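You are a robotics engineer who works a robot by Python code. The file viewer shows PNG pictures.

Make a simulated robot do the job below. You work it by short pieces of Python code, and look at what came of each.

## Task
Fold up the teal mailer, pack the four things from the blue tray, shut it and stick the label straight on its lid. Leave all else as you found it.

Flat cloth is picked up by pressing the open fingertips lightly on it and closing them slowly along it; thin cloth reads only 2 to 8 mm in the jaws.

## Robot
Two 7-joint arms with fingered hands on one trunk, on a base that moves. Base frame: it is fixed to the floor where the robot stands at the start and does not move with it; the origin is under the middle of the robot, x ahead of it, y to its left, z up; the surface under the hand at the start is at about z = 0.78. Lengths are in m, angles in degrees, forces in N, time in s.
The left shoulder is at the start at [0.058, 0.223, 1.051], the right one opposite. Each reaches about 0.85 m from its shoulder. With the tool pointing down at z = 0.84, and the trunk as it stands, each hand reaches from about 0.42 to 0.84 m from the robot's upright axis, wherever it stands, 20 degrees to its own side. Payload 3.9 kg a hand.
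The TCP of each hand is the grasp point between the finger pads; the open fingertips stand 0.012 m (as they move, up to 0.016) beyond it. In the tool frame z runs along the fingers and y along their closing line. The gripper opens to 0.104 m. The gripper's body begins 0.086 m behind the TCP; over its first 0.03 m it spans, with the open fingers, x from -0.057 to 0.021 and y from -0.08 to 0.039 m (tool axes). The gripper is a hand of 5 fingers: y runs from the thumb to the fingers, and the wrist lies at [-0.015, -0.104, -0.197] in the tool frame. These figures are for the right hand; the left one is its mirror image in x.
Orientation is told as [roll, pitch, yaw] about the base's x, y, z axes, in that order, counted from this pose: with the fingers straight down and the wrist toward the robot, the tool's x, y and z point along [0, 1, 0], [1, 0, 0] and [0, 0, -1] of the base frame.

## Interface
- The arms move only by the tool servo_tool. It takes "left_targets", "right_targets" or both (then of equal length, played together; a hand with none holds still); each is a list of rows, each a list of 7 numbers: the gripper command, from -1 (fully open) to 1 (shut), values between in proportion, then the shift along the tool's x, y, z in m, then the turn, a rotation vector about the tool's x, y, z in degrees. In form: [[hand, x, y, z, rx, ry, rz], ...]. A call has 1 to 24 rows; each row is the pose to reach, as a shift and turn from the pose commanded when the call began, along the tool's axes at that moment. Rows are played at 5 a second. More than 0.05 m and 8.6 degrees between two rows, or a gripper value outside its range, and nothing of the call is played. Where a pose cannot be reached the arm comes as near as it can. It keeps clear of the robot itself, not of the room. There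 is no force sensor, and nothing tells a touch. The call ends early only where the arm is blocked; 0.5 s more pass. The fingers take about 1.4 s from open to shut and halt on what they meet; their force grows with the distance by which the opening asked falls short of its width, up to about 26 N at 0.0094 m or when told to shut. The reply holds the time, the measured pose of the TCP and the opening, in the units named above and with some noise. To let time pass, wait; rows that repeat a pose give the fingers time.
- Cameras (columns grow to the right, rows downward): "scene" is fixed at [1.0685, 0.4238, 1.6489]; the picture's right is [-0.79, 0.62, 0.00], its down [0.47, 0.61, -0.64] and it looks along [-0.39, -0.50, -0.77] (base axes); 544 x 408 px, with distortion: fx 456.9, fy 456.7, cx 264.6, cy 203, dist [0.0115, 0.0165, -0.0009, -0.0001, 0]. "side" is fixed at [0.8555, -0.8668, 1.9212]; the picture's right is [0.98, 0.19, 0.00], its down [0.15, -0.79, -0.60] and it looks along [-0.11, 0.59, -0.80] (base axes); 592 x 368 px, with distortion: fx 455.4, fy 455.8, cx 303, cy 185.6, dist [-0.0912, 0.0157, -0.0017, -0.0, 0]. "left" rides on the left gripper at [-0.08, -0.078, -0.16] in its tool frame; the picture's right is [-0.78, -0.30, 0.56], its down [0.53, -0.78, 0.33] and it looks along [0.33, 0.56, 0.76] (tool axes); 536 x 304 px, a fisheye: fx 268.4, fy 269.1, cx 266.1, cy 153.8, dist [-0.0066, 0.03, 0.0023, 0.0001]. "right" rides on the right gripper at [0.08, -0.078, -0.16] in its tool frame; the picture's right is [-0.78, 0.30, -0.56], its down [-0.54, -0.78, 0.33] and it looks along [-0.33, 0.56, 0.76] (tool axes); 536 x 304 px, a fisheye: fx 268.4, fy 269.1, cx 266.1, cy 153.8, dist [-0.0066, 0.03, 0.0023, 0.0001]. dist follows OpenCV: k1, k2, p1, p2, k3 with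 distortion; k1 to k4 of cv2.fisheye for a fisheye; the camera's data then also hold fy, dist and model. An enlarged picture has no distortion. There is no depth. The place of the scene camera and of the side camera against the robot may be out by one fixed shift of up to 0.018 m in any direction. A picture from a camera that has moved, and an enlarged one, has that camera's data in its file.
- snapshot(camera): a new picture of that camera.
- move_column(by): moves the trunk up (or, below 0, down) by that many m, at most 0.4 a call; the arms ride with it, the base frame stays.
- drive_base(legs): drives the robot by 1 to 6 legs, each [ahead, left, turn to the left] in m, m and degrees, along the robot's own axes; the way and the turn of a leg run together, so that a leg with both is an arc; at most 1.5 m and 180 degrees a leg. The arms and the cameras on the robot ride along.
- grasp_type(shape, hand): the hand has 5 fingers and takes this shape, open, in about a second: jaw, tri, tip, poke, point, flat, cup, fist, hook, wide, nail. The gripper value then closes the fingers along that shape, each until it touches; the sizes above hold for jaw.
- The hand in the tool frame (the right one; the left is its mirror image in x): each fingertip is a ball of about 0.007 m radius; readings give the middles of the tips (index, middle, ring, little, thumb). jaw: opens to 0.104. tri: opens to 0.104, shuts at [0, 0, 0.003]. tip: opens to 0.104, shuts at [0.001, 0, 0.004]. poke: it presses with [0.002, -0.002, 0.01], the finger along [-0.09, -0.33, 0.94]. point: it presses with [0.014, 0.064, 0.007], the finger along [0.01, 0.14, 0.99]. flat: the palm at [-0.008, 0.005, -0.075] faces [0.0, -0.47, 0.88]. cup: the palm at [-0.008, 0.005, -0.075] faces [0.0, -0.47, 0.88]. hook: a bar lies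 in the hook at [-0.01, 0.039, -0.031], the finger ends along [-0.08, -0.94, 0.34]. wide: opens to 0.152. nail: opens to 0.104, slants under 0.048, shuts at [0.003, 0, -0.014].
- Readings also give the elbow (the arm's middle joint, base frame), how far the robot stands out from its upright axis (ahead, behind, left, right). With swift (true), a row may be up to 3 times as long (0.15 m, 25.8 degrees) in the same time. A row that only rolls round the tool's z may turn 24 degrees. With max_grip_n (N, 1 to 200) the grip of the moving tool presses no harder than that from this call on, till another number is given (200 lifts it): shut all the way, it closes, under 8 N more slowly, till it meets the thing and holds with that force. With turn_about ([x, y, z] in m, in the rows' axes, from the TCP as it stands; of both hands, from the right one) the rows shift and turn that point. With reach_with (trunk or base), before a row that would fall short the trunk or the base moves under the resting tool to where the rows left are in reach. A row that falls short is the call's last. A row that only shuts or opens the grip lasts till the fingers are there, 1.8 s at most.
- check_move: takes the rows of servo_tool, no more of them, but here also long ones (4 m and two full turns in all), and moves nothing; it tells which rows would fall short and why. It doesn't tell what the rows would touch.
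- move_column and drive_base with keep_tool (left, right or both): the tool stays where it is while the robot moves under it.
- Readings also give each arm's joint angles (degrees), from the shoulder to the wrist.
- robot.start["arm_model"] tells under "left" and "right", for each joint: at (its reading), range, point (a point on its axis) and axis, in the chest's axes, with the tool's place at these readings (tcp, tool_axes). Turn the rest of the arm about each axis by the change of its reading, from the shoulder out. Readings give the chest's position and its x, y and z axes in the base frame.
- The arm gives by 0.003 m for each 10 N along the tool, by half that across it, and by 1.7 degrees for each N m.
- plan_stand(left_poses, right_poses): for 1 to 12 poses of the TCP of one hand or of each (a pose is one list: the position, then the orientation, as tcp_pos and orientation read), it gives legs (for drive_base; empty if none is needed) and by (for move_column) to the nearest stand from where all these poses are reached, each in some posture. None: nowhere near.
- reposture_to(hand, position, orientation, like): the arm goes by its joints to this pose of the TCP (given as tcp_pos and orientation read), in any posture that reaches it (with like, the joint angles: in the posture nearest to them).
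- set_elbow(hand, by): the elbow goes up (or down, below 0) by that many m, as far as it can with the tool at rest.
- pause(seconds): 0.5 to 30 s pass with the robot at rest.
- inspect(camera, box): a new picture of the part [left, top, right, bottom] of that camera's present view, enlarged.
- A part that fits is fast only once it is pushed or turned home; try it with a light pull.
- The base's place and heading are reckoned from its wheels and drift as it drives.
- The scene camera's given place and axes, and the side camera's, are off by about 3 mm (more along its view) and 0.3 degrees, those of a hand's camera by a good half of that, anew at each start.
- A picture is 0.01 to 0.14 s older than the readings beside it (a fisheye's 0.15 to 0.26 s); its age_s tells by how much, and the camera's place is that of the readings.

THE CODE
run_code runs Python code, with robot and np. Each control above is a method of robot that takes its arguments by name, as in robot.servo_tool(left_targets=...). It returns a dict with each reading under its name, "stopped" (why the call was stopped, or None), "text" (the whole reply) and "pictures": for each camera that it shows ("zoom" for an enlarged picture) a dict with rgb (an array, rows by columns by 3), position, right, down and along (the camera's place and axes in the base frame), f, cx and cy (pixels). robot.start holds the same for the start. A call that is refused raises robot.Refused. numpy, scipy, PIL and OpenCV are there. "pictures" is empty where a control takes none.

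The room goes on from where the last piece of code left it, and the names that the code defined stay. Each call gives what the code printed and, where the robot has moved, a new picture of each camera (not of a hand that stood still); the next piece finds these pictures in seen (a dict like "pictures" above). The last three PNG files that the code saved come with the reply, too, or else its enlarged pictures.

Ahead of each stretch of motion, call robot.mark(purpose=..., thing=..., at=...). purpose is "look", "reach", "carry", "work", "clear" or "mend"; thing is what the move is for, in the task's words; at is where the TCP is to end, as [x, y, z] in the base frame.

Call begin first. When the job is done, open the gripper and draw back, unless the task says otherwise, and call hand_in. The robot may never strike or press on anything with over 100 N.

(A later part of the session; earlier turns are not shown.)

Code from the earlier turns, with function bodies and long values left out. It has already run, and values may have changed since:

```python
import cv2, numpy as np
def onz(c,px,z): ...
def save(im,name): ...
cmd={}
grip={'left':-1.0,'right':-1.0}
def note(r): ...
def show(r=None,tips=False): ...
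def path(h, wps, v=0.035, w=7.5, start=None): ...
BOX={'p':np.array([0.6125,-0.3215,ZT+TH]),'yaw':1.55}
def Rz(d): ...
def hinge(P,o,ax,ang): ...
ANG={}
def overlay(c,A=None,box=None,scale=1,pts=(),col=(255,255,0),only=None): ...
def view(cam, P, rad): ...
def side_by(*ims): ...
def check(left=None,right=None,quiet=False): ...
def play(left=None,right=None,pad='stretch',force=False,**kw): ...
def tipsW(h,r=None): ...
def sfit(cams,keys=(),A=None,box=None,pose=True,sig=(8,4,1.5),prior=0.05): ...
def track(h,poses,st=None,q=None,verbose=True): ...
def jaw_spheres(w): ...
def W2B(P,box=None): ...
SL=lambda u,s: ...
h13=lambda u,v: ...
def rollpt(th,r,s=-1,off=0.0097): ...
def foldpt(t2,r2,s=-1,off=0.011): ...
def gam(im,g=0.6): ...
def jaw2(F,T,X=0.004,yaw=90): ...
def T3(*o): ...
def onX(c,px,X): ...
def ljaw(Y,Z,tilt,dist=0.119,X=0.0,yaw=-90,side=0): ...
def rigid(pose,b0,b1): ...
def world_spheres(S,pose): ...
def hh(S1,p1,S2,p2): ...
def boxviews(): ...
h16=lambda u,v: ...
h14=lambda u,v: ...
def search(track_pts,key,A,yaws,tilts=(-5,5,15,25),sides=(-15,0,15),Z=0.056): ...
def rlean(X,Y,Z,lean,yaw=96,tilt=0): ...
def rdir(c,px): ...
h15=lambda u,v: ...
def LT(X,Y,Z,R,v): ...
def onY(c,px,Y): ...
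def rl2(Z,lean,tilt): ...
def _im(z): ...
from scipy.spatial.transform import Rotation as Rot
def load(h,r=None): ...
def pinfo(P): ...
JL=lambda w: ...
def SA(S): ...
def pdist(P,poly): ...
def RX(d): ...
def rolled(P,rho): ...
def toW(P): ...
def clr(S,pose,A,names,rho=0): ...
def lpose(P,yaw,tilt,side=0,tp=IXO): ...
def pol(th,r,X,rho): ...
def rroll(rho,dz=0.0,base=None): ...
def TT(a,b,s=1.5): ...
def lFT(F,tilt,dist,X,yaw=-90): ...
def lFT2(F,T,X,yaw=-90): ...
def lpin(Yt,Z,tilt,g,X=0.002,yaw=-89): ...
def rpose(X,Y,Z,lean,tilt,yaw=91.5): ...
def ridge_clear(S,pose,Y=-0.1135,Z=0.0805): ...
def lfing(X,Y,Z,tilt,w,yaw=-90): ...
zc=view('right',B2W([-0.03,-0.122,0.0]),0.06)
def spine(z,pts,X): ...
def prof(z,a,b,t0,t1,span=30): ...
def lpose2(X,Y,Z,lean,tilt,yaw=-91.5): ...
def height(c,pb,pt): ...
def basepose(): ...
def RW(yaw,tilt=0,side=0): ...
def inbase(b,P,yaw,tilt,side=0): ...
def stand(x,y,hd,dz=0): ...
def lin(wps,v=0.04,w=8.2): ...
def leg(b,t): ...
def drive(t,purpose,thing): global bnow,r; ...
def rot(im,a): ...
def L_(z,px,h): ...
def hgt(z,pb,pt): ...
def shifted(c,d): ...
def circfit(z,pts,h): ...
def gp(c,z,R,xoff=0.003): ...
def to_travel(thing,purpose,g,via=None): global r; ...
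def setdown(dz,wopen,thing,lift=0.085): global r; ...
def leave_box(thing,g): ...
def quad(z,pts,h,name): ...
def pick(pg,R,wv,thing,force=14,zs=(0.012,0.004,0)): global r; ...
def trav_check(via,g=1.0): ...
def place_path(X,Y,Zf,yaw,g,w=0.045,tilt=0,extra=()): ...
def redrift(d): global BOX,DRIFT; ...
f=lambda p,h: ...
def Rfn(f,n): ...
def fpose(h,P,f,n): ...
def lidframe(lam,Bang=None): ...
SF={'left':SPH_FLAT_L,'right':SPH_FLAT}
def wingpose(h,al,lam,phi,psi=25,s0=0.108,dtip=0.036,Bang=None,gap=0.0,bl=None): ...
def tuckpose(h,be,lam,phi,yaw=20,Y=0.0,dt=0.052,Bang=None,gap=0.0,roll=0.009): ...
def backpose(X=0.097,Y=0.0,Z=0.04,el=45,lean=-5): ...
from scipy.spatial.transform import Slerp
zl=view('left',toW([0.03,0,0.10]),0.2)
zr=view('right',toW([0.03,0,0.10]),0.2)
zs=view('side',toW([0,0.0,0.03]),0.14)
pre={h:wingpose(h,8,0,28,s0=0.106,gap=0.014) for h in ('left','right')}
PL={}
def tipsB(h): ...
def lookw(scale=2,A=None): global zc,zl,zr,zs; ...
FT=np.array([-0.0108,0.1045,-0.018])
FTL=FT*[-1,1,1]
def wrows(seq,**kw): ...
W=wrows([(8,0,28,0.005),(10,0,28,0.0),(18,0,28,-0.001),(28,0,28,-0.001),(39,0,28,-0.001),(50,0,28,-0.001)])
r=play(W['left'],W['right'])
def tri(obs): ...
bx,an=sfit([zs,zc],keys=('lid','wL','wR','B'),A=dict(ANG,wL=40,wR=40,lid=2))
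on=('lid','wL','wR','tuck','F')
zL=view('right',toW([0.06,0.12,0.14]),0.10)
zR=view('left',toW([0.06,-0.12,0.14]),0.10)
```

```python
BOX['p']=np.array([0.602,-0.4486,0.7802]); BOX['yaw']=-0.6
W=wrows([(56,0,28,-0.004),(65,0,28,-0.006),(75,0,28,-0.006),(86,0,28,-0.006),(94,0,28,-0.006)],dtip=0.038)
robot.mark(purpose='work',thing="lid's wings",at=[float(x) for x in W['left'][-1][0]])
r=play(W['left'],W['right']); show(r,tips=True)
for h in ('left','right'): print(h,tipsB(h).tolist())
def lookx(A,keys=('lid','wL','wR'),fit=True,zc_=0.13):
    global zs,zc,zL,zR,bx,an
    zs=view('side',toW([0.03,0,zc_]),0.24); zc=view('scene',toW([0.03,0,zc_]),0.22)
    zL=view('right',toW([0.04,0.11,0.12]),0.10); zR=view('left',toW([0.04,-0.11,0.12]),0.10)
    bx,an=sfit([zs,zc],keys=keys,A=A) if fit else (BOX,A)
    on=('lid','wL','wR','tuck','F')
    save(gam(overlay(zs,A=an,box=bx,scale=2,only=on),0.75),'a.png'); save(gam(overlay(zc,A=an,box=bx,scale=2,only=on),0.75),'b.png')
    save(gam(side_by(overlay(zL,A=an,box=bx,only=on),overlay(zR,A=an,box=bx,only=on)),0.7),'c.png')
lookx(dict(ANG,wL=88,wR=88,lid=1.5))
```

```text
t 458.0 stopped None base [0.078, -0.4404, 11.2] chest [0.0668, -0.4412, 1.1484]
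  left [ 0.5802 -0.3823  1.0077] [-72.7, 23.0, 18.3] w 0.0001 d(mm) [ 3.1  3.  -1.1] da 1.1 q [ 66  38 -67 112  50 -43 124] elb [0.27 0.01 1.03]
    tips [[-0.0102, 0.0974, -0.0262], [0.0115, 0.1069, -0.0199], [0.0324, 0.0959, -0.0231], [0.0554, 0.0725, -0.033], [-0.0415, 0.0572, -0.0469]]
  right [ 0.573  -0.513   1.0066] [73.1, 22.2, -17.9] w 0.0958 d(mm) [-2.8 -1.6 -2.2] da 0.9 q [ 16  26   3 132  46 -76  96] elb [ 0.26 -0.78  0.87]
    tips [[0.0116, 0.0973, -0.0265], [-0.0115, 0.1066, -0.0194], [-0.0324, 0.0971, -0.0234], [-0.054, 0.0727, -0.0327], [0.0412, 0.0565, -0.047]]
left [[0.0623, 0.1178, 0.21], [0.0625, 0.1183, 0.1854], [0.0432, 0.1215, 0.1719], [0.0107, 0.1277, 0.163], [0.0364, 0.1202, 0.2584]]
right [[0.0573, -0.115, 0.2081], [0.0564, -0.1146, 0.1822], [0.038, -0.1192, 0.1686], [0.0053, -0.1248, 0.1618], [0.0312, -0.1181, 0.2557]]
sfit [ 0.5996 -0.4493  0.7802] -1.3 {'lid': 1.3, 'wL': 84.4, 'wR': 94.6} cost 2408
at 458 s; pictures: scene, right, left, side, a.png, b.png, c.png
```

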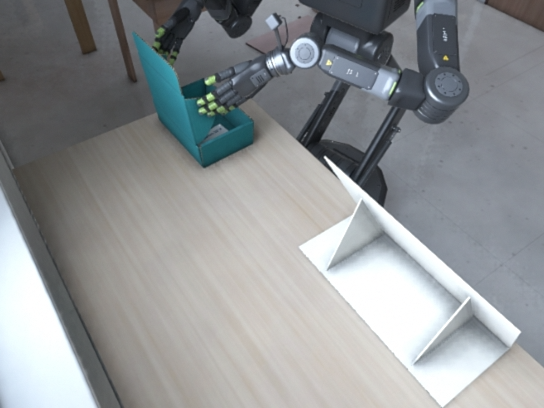

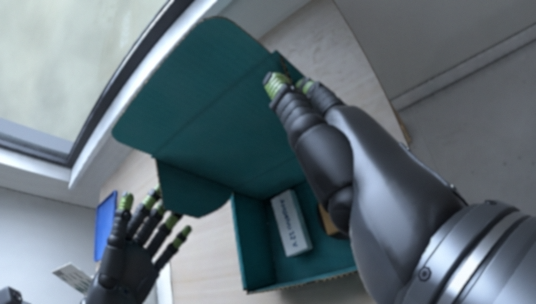

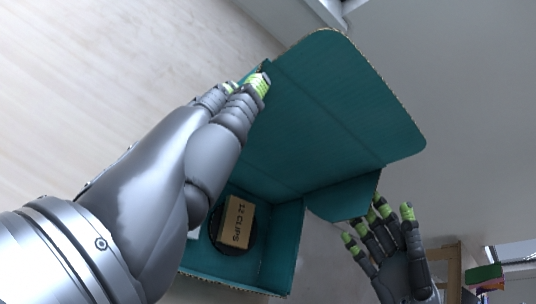

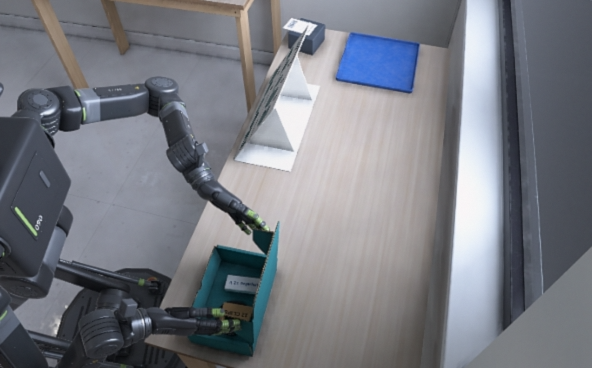

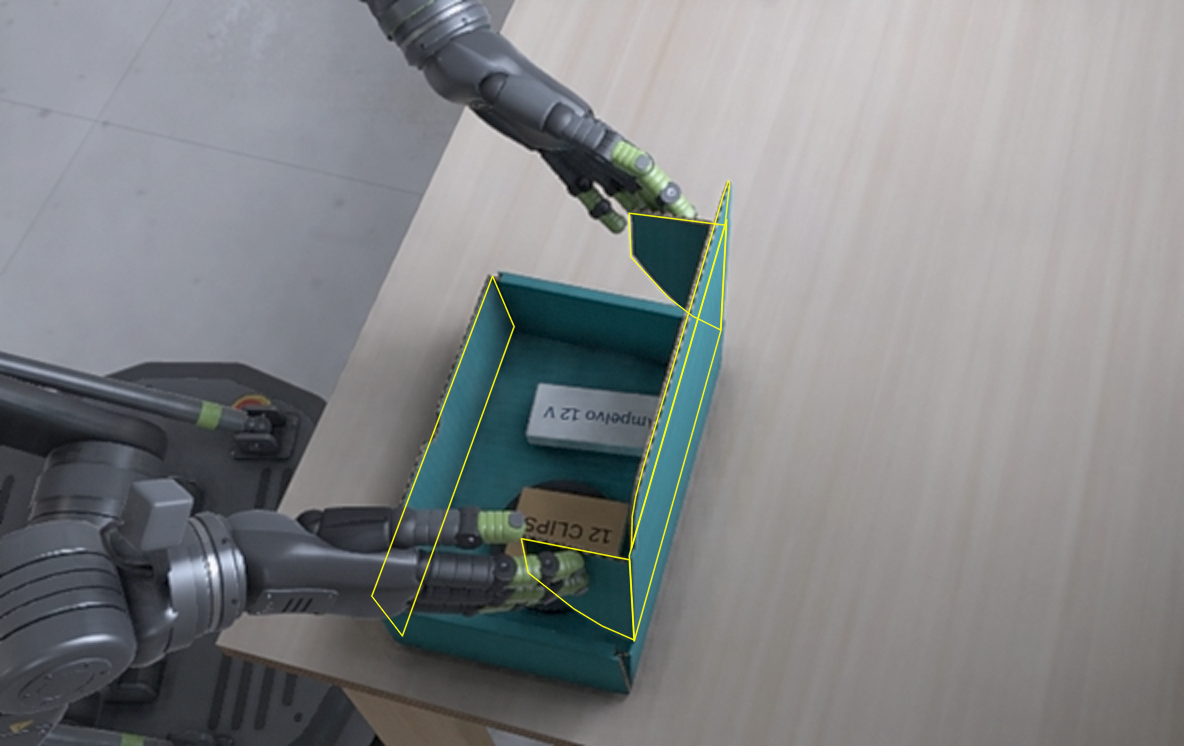

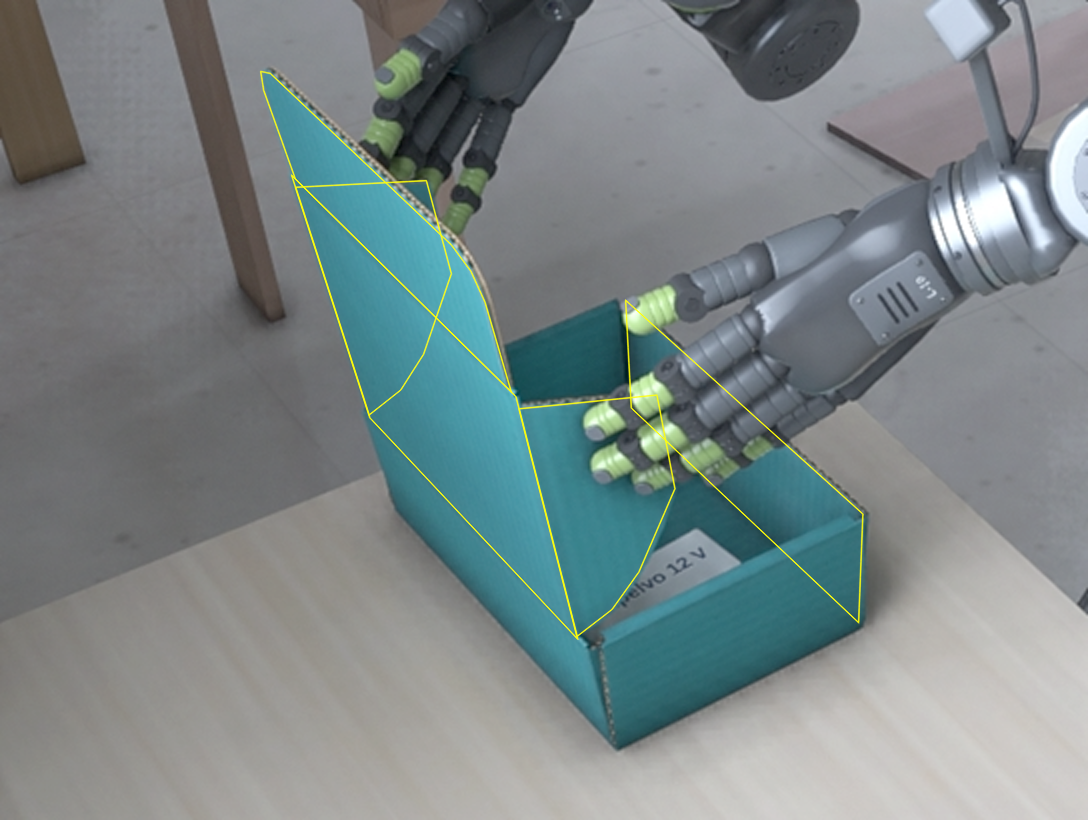

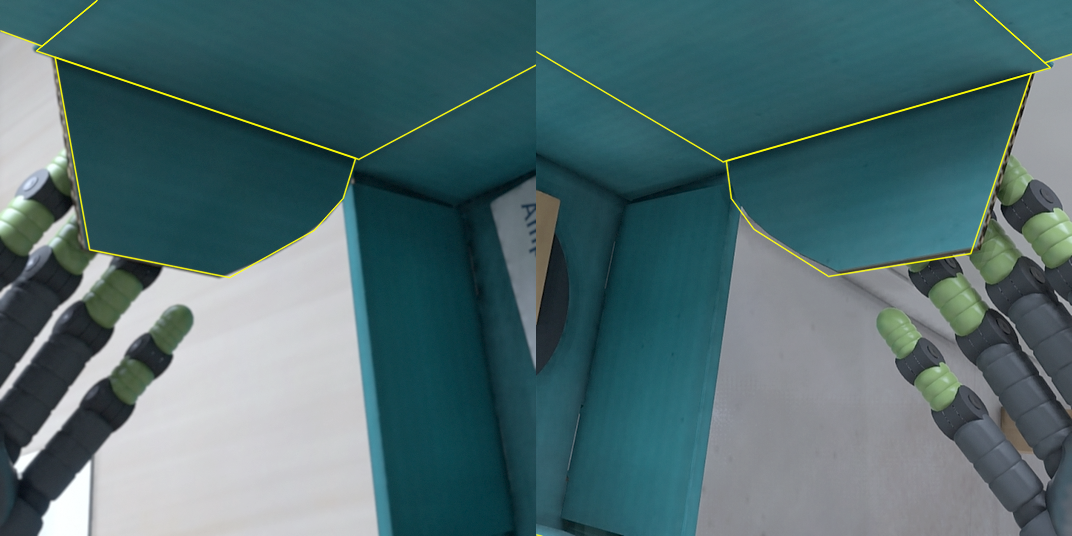

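```python
BOX['p']=bx['p'].copy(); BOX['yaw']=-1.2; ANG.update(lid=1.3,wL=86,wR=93)
FTH={'left':FTL,'right':FT}
P0={h:W2B(cmd[h][0]+cmd[h][1]@FTH[h]) for h in FTH}; print(P0)
Hh_=lidframe(0)[0]
def lidrow(h,lam,dy,phi,comp=0.0):
    sg=1 if h=='left' else -1
    P=hinge(P0[h],Hh_,[0,-1,0],lam-1.3); rad=(P-Hh_)*[1,0,1]; P=P-comp*rad/np.linalg.norm(rad); P=P-[0,sg*dy,0]
    R=wingpose(h,94,lam,phi)[1]
    return (toW(P)-R@FTH[h],R,-1.0)
W={'left':[lidrow('left',l,dy,ph,c) for l,dy,ph,c in [(2,0.006,28,0),(8,0.006,27,0.001),(15,0.006,26,0.002),(22,0.006,25,0.002),(29,0.006,23,0.002)]],
   'right':[lidrow('right',l,dy,ph,c) for l,dy,ph,c in [(2,0.003,28,0),(8,0.003,27,0.001),(15,0.003,26,0.002),(22,0.003,25,0.002),(29,0.003,23,0.002)]]}
robot.mark(purpose='work',thing='lid',at=[float(x) for x in W['left'][-1][0]])
r=play(W['left'],W['right']); show(r,tips=True)
for h in ('left','right'): print(h,tipsB(h).tolist())
lookx(dict(ANG,wL=96,wR=96,lid=27),keys=('lid','wL','wR','B'))
```

```text
{'left': array([0.0598, 0.1122, 0.1867]), 'right': array([ 0.0621, -0.1095,  0.1867])}
t 460.4 stopped None base [0.078, -0.4404, 11.2] chest [0.0665, -0.4429, 1.1478]
  left [ 0.5293 -0.3851  0.9846] [-83.3, 22.5, 15.6] w 0.0964 d(mm) [-0.4  0.4 -0.9] da 1.1 q [ 50  42 -62 122  34 -35 133] elb [0.21 0.02 0.98]
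    tips [[-0.0112, 0.0959, -0.0235], [0.0113, 0.1055, -0.019], [0.0317, 0.097, -0.0239], [0.0536, 0.0731, -0.0326], [-0.0415, 0.0572, -0.0469]]
  right [ 0.5256 -0.5116  0.9847] [83.3, 21.9, -16.5] w 0.0958 d(mm) [-3.5 -1.1 -1.8] da 1.1 q [ -1  20   7 139  44 -63  92] elb [ 0.17 -0.76  0.84]
    tips [[0.012, 0.0961, -0.0235], [-0.0111, 0.1066, -0.0197], [-0.0327, 0.0975, -0.0241], [-0.0548, 0.0735, -0.0326], [0.0412, 0.0565, -0.047]]
left [[0.0124, 0.1109, 0.1849], [0.0135, 0.1093, 0.1601], [-0.003, 0.1119, 0.1449], [-0.0348, 0.114, 0.1343], [-0.0163, 0.1229, 0.2296]]
right [[0.0123, -0.11, 0.1832], [0.0131, -0.1092, 0.1576], [-0.0047, -0.1114, 0.1419], [-0.0368, -0.114, 0.1319], [-0.0162, -0.1228, 0.2279]]
sfit [ 0.5988 -0.45    0.7802] -1.39 {'lid': 8.2, 'wL': 96.7, 'wR': 96.0, 'B': 86.5} cost 1555
at 461 s; pictures: scene, right, left, side, a.png, b.png, c.png
```

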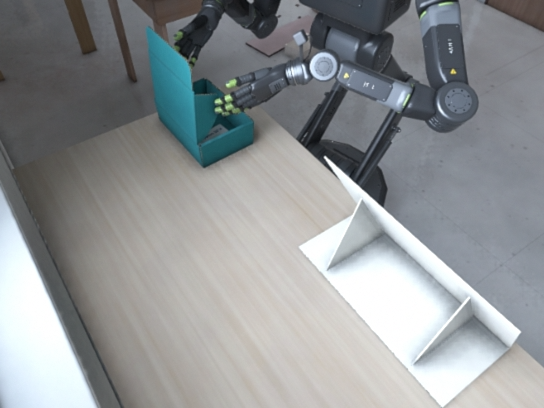

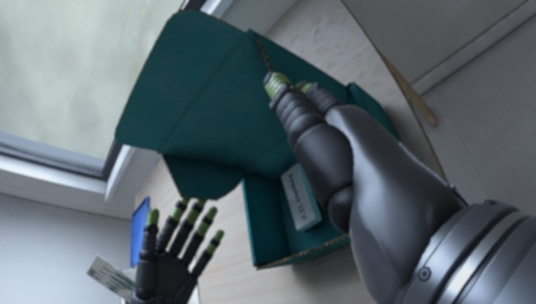

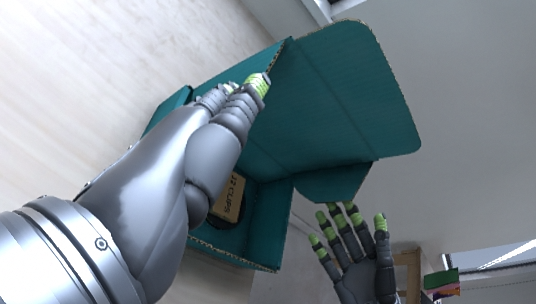

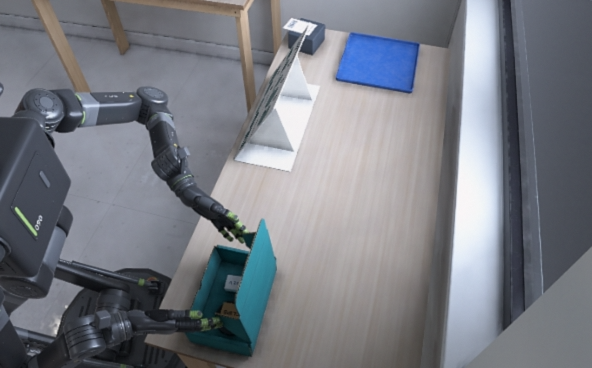

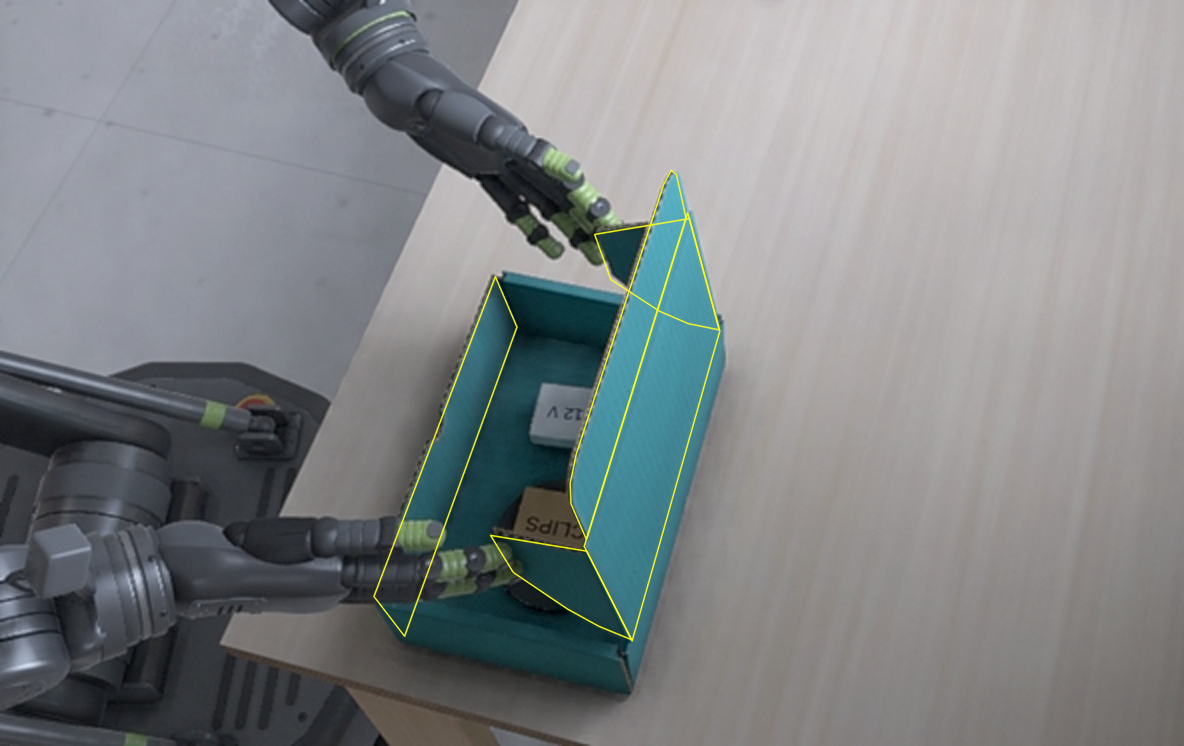

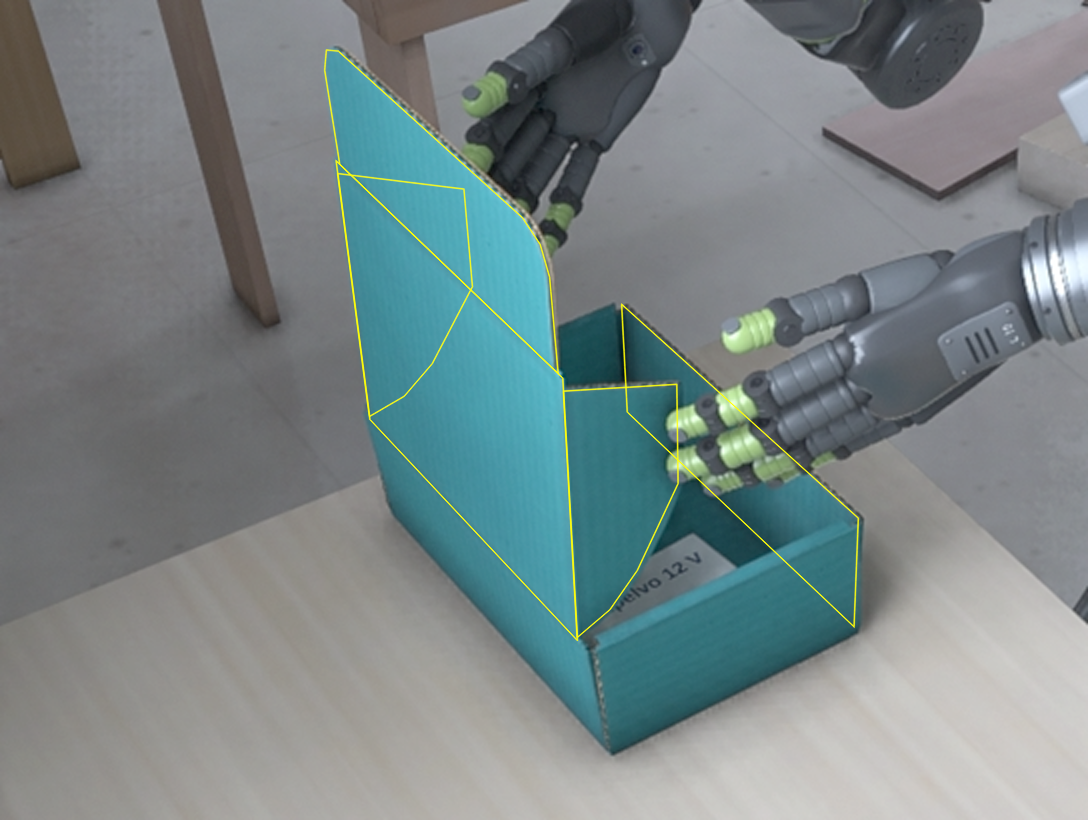

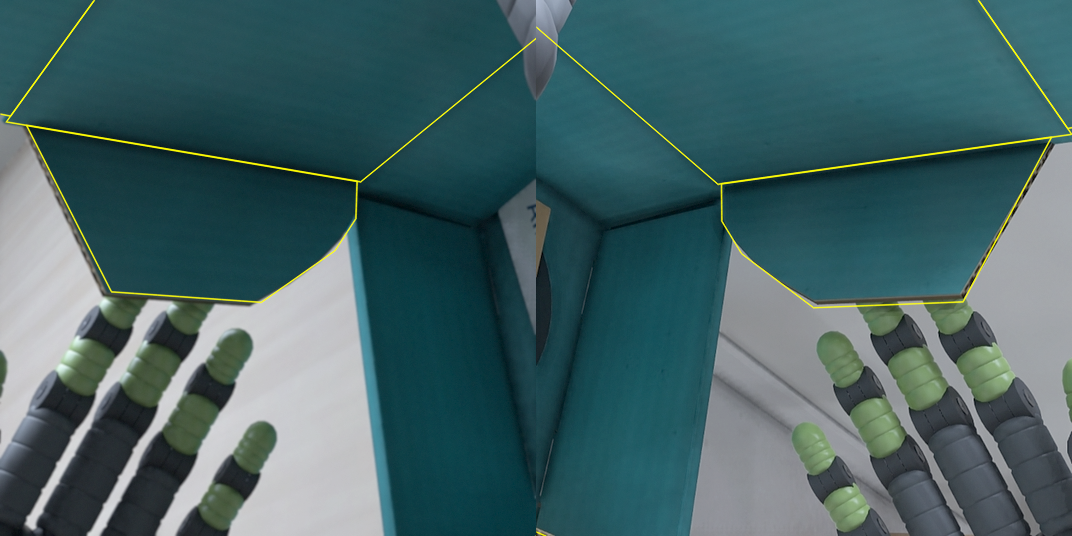

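```python
BOX['p']=bx['p'].copy(); BOX['yaw']=bx['yaw']; ANG.update(an)
z1=view('right',toW([0.078,0.112,0.078]),0.035); z2=view('left',toW([0.078,-0.112,0.078]),0.035)
save(gam(side_by(z1['rgb'],z2['rgb']),0.55),'a.png')
z3=view('scene',toW([0.078,0.112,0.078]),0.045); z4=view('side',toW([0.078,-0.112,0.078]),0.045)
save(gam(side_by(z3['rgb'],z4['rgb']),0.7),'b.png')
z5=view('left',toW([0.078,0.115,0.078]),0.04); z6=view('right',toW([0.078,-0.115,0.078]),0.04)
save(gam(side_by(z5['rgb'],z6['rgb']),0.6),'c.png')
```

```text
at 461 s; pictures: a.png, b.png, c.png
```

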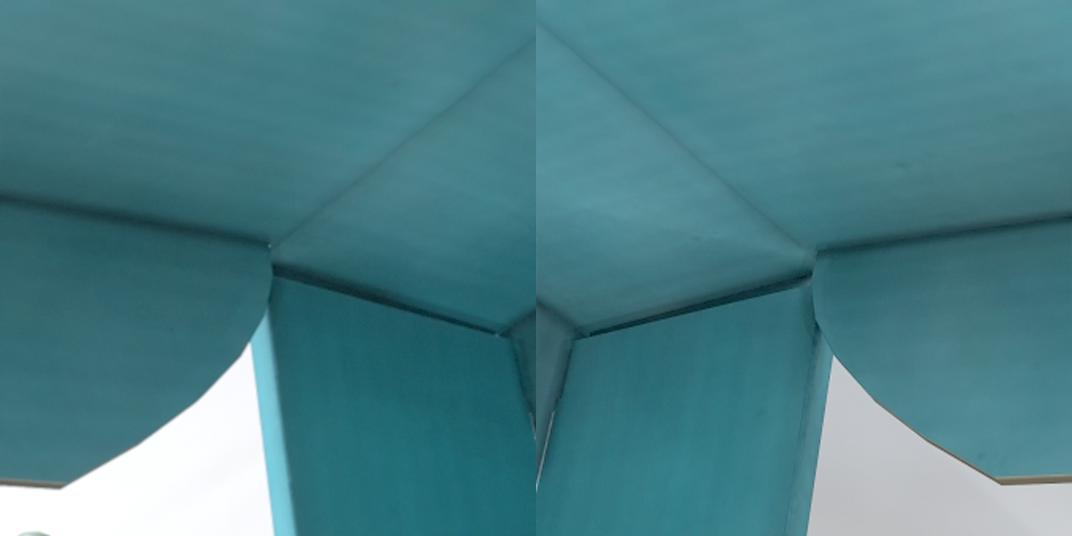

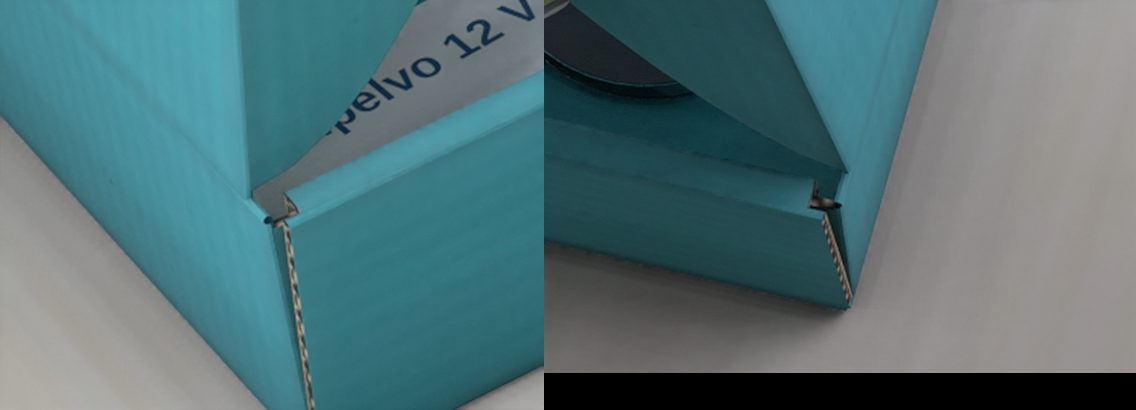

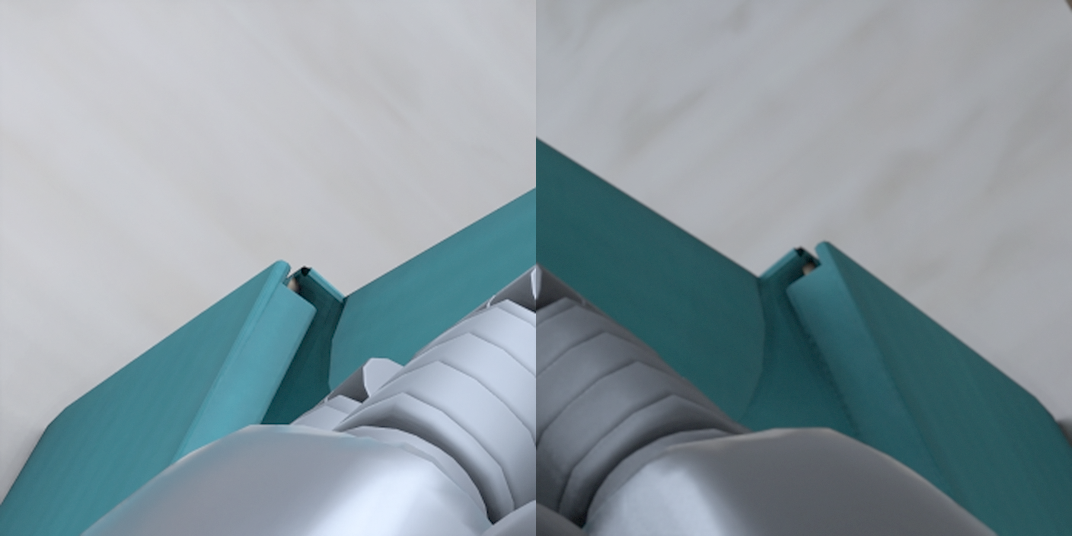

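```python
WJ=0.046
def jtips(h,w=WJ):
    sx=-1 if h=='left' else 1; y=w/2+0.007
    return np.array([sx*0.006,y-0.0005,0.004]),np.array([0,-y-0.001,0.003])
def jpose(h,al,lam,s0=0.118,d0=0.045,chi=22,dl=12,sig=0,gap=0.0,Bang=None,back=0.0):
    sg=1 if h=='left' else -1; H,u,m=lidframe(lam,Bang); Y=np.array([0,sg,0.])
    c,s=np.cos(np.radians(chi)),np.sin(np.radians(chi))
    y=-m*c-Y*s; z0=-Y*c+m*s; z=z0*np.cos(np.radians(dl))-u*np.sin(np.radians(dl))
    Rb=np.stack([np.cross(y,z),y,z],1); Rb=Rot.from_euler('y',sig,degrees=True).as_matrix()@Rb
    a=np.radians(al); e=Y*np.cos(a)+m*np.sin(a); o=Y*np.sin(a)-m*np.cos(a)
    T=H+u*s0+Y*0.1095+e*d0+o*(0.008+gap)-m*back
    R=Rz(BOX['yaw'])@Rb
    return (toW(T)-R@jtips(h)[1],R)
SJ={'left':JL(WJ),'right':jaw_spheres(WJ)}
def lidco(P,lam):
    H,u,m=lidframe(lam); d=np.array(P)-H; return np.round([d@u,d@m,P[1]],4)
for al,lam in ((45,3),(70,3),(96,3),(96,25),(93,48),(92,54)):
    A=dict(ANG,wL=al,wR=al,lid=lam); h='left'; po=jpose(h,al,lam,d0=0.047)
    print(al,lam,'idx',lidco(W2B(po[0]+po[1]@jtips(h)[0]),lam),'mid',lidco(W2B(po[0]+po[1]@np.array([0.011,0.03,0.004])),lam),clr(SJ[h],po,A,['wL','lid','tuck','oL','iL','F','B']))
for h in ('left','right'):
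    track(h,[jpose(h,45,3,gap=0.03),jpose(h,45,3),jpose(h,96,3),jpose(h,96,25),jpose(h,93,48)])
```

```text
45 3 idx [ 0.1237 -0.0277  0.1237] mid [ 0.107  -0.0295  0.1268] {'wL': -1, 'lid': 23, 'tuck': 37, 'oL': 86, 'iL': 89, 'F': 178, 'B': 85, 'tab': 149}
70 3 idx [ 0.1237 -0.0138  0.1084] mid [ 0.107  -0.0156  0.1115] {'wL': -2, 'lid': 6, 'tuck': 26, 'oL': 76, 'iL': 79, 'F': 166, 'B': 76, 'tab': 149}
96 3 idx [ 0.1237 -0.0077  0.0878] mid [ 0.107  -0.0095  0.0909] {'wL': -2, 'lid': 0, 'tuck': 24, 'oL': 74, 'iL': 75, 'F': 161, 'B': 74, 'tab': 149}
96 25 idx [ 0.1237 -0.0077  0.0878] mid [ 0.107  -0.0095  0.0909] {'wL': -2, 'lid': 0, 'tuck': 24, 'oL': 72, 'iL': 72, 'F': 113, 'B': 74, 'tab': 151}
93 48 idx [ 0.1237 -0.0079  0.0903] mid [ 0.107  -0.0097  0.0934] {'wL': -2, 'lid': 0, 'tuck': 24, 'oL': 41, 'iL': 41, 'F': 63, 'B': 74, 'tab': 106}
92 54 idx [ 0.1237 -0.008   0.0911] mid [ 0.107  -0.0098  0.0942] {'wL': -2, 'lid': 0, 'tuck': 24, 'oL': 29, 'iL': 29, 'F': 51, 'B': 74, 'tab': 92}
  e 0.006 7.2 [  83.    5. -120.    7.   21.   76.  160.] elb [ 0.37 -0.14  1.07] wr [ 0.66 -0.08  1.01] card 0.055
  e 0.001 1.9 [  82.    3. -119.    7.   21.   80.  159.] elb [ 0.37 -0.15  1.07] wr [ 0.66 -0.09  1.  ] card 0.071
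  e 0.000 0.0 [  87.   11. -119.   33.   21.   66.  154.] elb [ 0.37 -0.11  1.1 ] wr [ 0.65 -0.13  1.  ] card 0.086
  e 0.000 0.0 [  85.   24. -109.   57.   20.   54.  125.] elb [ 0.33 -0.04  1.09] wr [ 0.6  -0.13  0.98] card 0.076
  e 0.000 0.0 [  76.   30. -100.   65.   18.   53.   97.] elb [ 0.31 -0.01  1.05] wr [ 0.56 -0.12  0.93] card 0.074
  e 0.000 0.0 [ 48.  23.  19.  55.  83. -93.   7.] elb [ 0.39 -0.74  0.95] wr [ 0.68 -0.83  1.  ] card 0.718
  e 0.000 0.0 [ 43.  20.  19.  65.  83. -92.  12.] elb [ 0.37 -0.73  0.92] wr [ 0.66 -0.81  1.  ] card 0.712
  e 0.000 0.0 [ 38.  17.  19.  74.  82. -90.  16.] elb [ 0.36 -0.71  0.9 ] wr [ 0.64 -0.78  1.  ] card 0.698
  e 0.000 0.0 [ 29.  12.  24.  87.  86. -88.  -3.] elb [ 0.31 -0.7   0.87] wr [ 0.59 -0.77  0.98] card 0.692
  e 0.000 0.0 [ 21.   8.  28.  91.  92. -88. -29.] elb [ 0.27 -0.68  0.84] wr [ 0.55 -0.78  0.93] card 0.682
at 461 s; pictures: none, as the robot has not moved
```

```python
JK=dict(chi=22,dl=42,d0=0.047,s0=0.112)
for al,lam in ((45,3),(70,3),(96,3),(93,48)):
    A=dict(ANG,wL=al,wR=al,lid=lam); h='left'; po=jpose(h,al,lam,**JK)
    print(al,lam,'idx',lidco(W2B(po[0]+po[1]@jtips(h)[0]),lam),'mid',lidco(W2B(po[0]+po[1]@np.array([0.011,0.03,0.004])),lam),clr(SJ[h],po,A,['wL','lid','tuck','oL','iL','F','B']))
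for h in ('left','right'):
    p0=cmd[h]; print(h,np.degrees(Rot.from_matrix(p0[1]@jpose(h,45,3,**JK)[1].T).magnitude()))
    ps=path(h,[jpose(h,45,3,gap=0.03,**JK)+(0,0.08)],w=16)
    track(h,[x[:2] for x in ps]+[jpose(h,45,3,**JK),jpose(h,96,3,**JK),jpose(h,96,25,**JK),jpose(h,93,48,**JK)])
```

```text
45 3 idx [ 0.1158 -0.0267  0.1213] mid [ 0.1032 -0.0315  0.1317] {'wL': -1, 'lid': 21, 'tuck': 41, 'oL': 95, 'iL': 99, 'F': 174, 'B': 95, 'tab': 161}
70 3 idx [ 0.1158 -0.0129  0.106 ] mid [ 0.1032 -0.0176  0.1164] {'wL': -2, 'lid': 5, 'tuck': 31, 'oL': 88, 'iL': 90, 'F': 162, 'B': 88, 'tab': 161}
96 3 idx [ 0.1158 -0.0067  0.0855] mid [ 0.1032 -0.0115  0.0958] {'wL': -2, 'lid': -1, 'tuck': 27, 'oL': 86, 'iL': 87, 'F': 157, 'B': 86, 'tab': 161}
93 48 idx [ 0.1158 -0.007   0.088 ] mid [ 0.1032 -0.0117  0.0983] {'wL': -2, 'lid': -1, 'tuck': 27, 'oL': 37, 'iL': 37, 'F': 61, 'B': 86, 'tab': 117}
left 60.44038519704009
  e 0.000 0.0 [ 60.  41. -65. 105.  73. -27.  87.] elb [0.24 0.03 1.01] wr [ 0.46 -0.18  1.04] card 0.170
  e 0.000 0.0 [ 61.  33. -56.  86.  97. -42.  45.] elb [ 0.27 -0.01  1.  ] wr [ 0.54 -0.15  1.05] card 0.119
  e 0.000 0.0 [ 68.  23. -52.  62. 104. -58.  17.] elb [ 0.32 -0.05  1.02] wr [ 0.61 -0.12  1.07] card 0.082
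  e 0.000 0.0 [ 83.   6. -51.  18. 107. -74. -16.] elb [ 0.38 -0.14  1.1 ] wr [ 0.68 -0.11  1.09] card 0.083
  e 0.000 0.0 [ 76.  13. -53.  41. 105. -69.  -4.] elb [ 0.36 -0.1   1.06] wr [ 0.66 -0.13  1.09] card 0.089
  e 0.000 0.0 [ 73.  15. -55.  54. 102. -64.   5.] elb [ 0.35 -0.09  1.05] wr [ 0.64 -0.16  1.09] card 0.116
  e 0.000 0.0 [ 59.  27. -51.  82.  95. -47.  -0.] elb [ 0.28 -0.03  0.99] wr [ 0.55 -0.16  1.05] card 0.126
  e 0.000 0.0 [ 42.  31. -43.  94.  96. -32. -27.] elb [ 0.22 -0.03  0.93] wr [ 0.49 -0.16  0.98] card 0.137
right 60.170092489992975
  e 0.000 0.0 [  8.  29.   9. 125.  61. -62.  73.] elb [ 0.22 -0.8   0.86] wr [ 0.45 -0.71  1.04] card 0.692
  e 0.000 0.0 [ 19.  34.   7. 109.  74. -67.  52.] elb [ 0.27 -0.82  0.89] wr [ 0.52 -0.75  1.05] card 0.718
  e 0.000 0.0 [ 33.  36.   2.  91.  80. -75.  30.] elb [ 0.33 -0.81  0.93] wr [ 0.59 -0.78  1.07] card 0.741
  e 0.000 0.0 [ 48.  36.  -5.  71.  81. -84.   9.] elb [ 0.38 -0.8   0.97] wr [ 0.66 -0.8   1.09] card 0.750
  e 0.000 0.0 [ 44.  35.  -4.  79.  80. -82.  14.] elb [ 0.37 -0.8   0.96] wr [ 0.64 -0.77  1.09] card 0.739
  e 0.000 0.0 [ 41.  34.  -6.  87.  77. -81.  20.] elb [ 0.36 -0.79  0.94] wr [ 0.62 -0.74  1.09] card 0.702
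  e 0.000 0.0 [ 23.  32.   4. 106.  74. -67.   8.] elb [ 0.29 -0.8   0.89] wr [ 0.54 -0.74  1.05] card 0.702
  e 0.000 0.0 [  5.  24.  12. 115.  78. -53. -22.] elb [ 0.2  -0.78  0.85] wr [ 0.47 -0.74  0.98] card 0.708
at 461 s; pictures: none, as the robot has not moved
```

```python
JK=dict(chi=22,dl=44,d0=0.047,s0=0.112)
PL={}
for h,sg in (('left',1),('right',-1)):
    p,R=cmd[h]; Rj=jpose(h,45,3,**JK)[1]; sl=Slerp([0,1],Rot.from_matrix([R,Rj]))
    Pt=W2B(p+R@FTH[h]); pl=[]
    for k,(dx,dy,dz) in enumerate([(0.006,0.012,0.0),(0.014,0.034,0.004),(0.022,0.062,0.014),(0.03,0.09,0.03)]):
        Rk=sl(0.1*(k+1)-0.04).as_matrix(); pl.append((toW(Pt+[dx,sg*dy,dz])-Rk@FTH[h],Rk,-1.0))
    PL[h]=pl
    for al in (35,50,65):
        A=dict(ANG,wL=al,wR=al,lid=2,B=85)
        print(h,al,clr(JL(0.104) if h=='left' else jaw_spheres(0.104),pl[-1],A,['wL','wR','lid','tuck','oL','oR','F']),clr(SF[h],pl[-1],A,['wL','wR']))
    print([round(float(np.linalg.norm(a[0]-b[0])),3) for a,b in zip([cmd[h]]+pl,pl)])
print(hh(JL(0.104),PL['left'][-1],jaw_spheres(0.104),PL['right'][-1]),check(PL['left'],PL['right']))
```

```text
left 35 {'wL': 43, 'wR': 284, 'lid': 99, 'tuck': 105, 'oL': 109, 'oR': 306, 'F': 135, 'tab': 160} {'wL': 22, 'wR': 298, 'tab': 152}
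left 50 {'wL': 34, 'wR': 284, 'lid': 99, 'tuck': 105, 'oL': 109, 'oR': 306, 'F': 135, 'tab': 160} {'wL': 32, 'wR': 298, 'tab': 152}
left 65 {'wL': 34, 'wR': 284, 'lid': 99, 'tuck': 105, 'oL': 109, 'oR': 306, 'F': 135, 'tab': 160} {'wL': 46, 'wR': 298, 'tab': 152}
[0.015, 0.027, 0.033, 0.035]
right 35 {'wL': 282, 'wR': 40, 'lid': 96, 'tuck': 102, 'oL': 306, 'oR': 109, 'F': 137, 'tab': 161} {'wL': 296, 'wR': 20, 'tab': 153}
right 50 {'wL': 282, 'wR': 31, 'lid': 96, 'tuck': 102, 'oL': 306, 'oR': 109, 'F': 137, 'tab': 161} {'wL': 296, 'wR': 30, 'tab': 153}
right 65 {'wL': 282, 'wR': 32, 'lid': 96, 'tuck': 102, 'oL': 306, 'oR': 109, 'F': 137, 'tab': 161} {'wL': 296, 'wR': 45, 'tab': 153}
[0.015, 0.027, 0.033, 0.035]
310 True
at 461 s; pictures: scene, side
```

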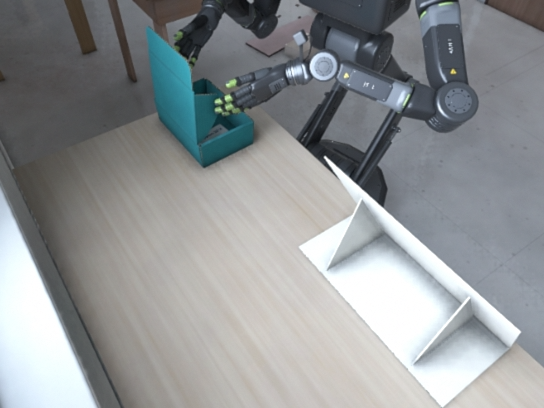

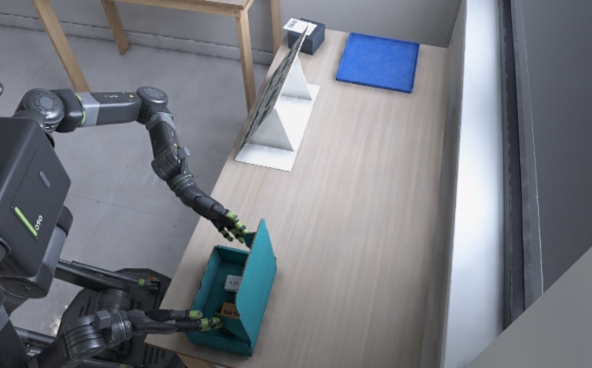

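```python
robot.mark(purpose='mend',thing="lid's wings",at=[float(x) for x in PL['left'][-1][0]])
r=play(PL['left'],PL['right'])
for h in ('left','right'):
    r=note(robot.grasp_type(shape='jaw',hand=h)); grip[h]=-1.0
show(r,tips=True)
lookx(dict(ANG,wL=48,wR=48,lid=3,B=85.5),keys=('lid','wL','wR','B'))
```

```text
t 464.6 stopped None base [0.078, -0.4404, 11.2] chest [0.0668, -0.4432, 1.1481]
  left [ 0.5456 -0.278   0.9949] [-71.8, 12.1, 3.2] w 0.0951 d(mm) [-1.3  0.8  1.6] da 0.7 q [ 74  57 -80 107 113 -22  52] elb [0.19 0.08 1.09]
    tips [[-0.0058, 0.0591, 0.0026], [0.011, 0.0592, 0.0042], [0.0279, 0.0597, -0.0002], [0.0429, 0.0559, -0.0172], [-0.0003, -0.0591, 0.0012]]
  right [ 0.5407 -0.6185  0.9956] [71.6, 11.6, -4.0] w 0.0966 d(mm) [-0.7 -0.8  1.2] da 1.2 q [ -2  42  24 124  84 -63  59] elb [ 0.19 -0.87  0.91]
    tips [[0.0073, 0.0602, 0.0021], [-0.0106, 0.0611, 0.0032], [-0.0288, 0.0657, -0.0019], [-0.0438, 0.0604, -0.0217], [0.0079, -0.0547, 0.0029]]
sfit [ 0.5987 -0.4499  0.7802] -1.47 {'lid': 3.4, 'wL': 49.8, 'wR': 47.9, 'B': 86.0} cost 959
at 465 s; pictures: scene, right, left, side, a.png, b.png, c.png
```

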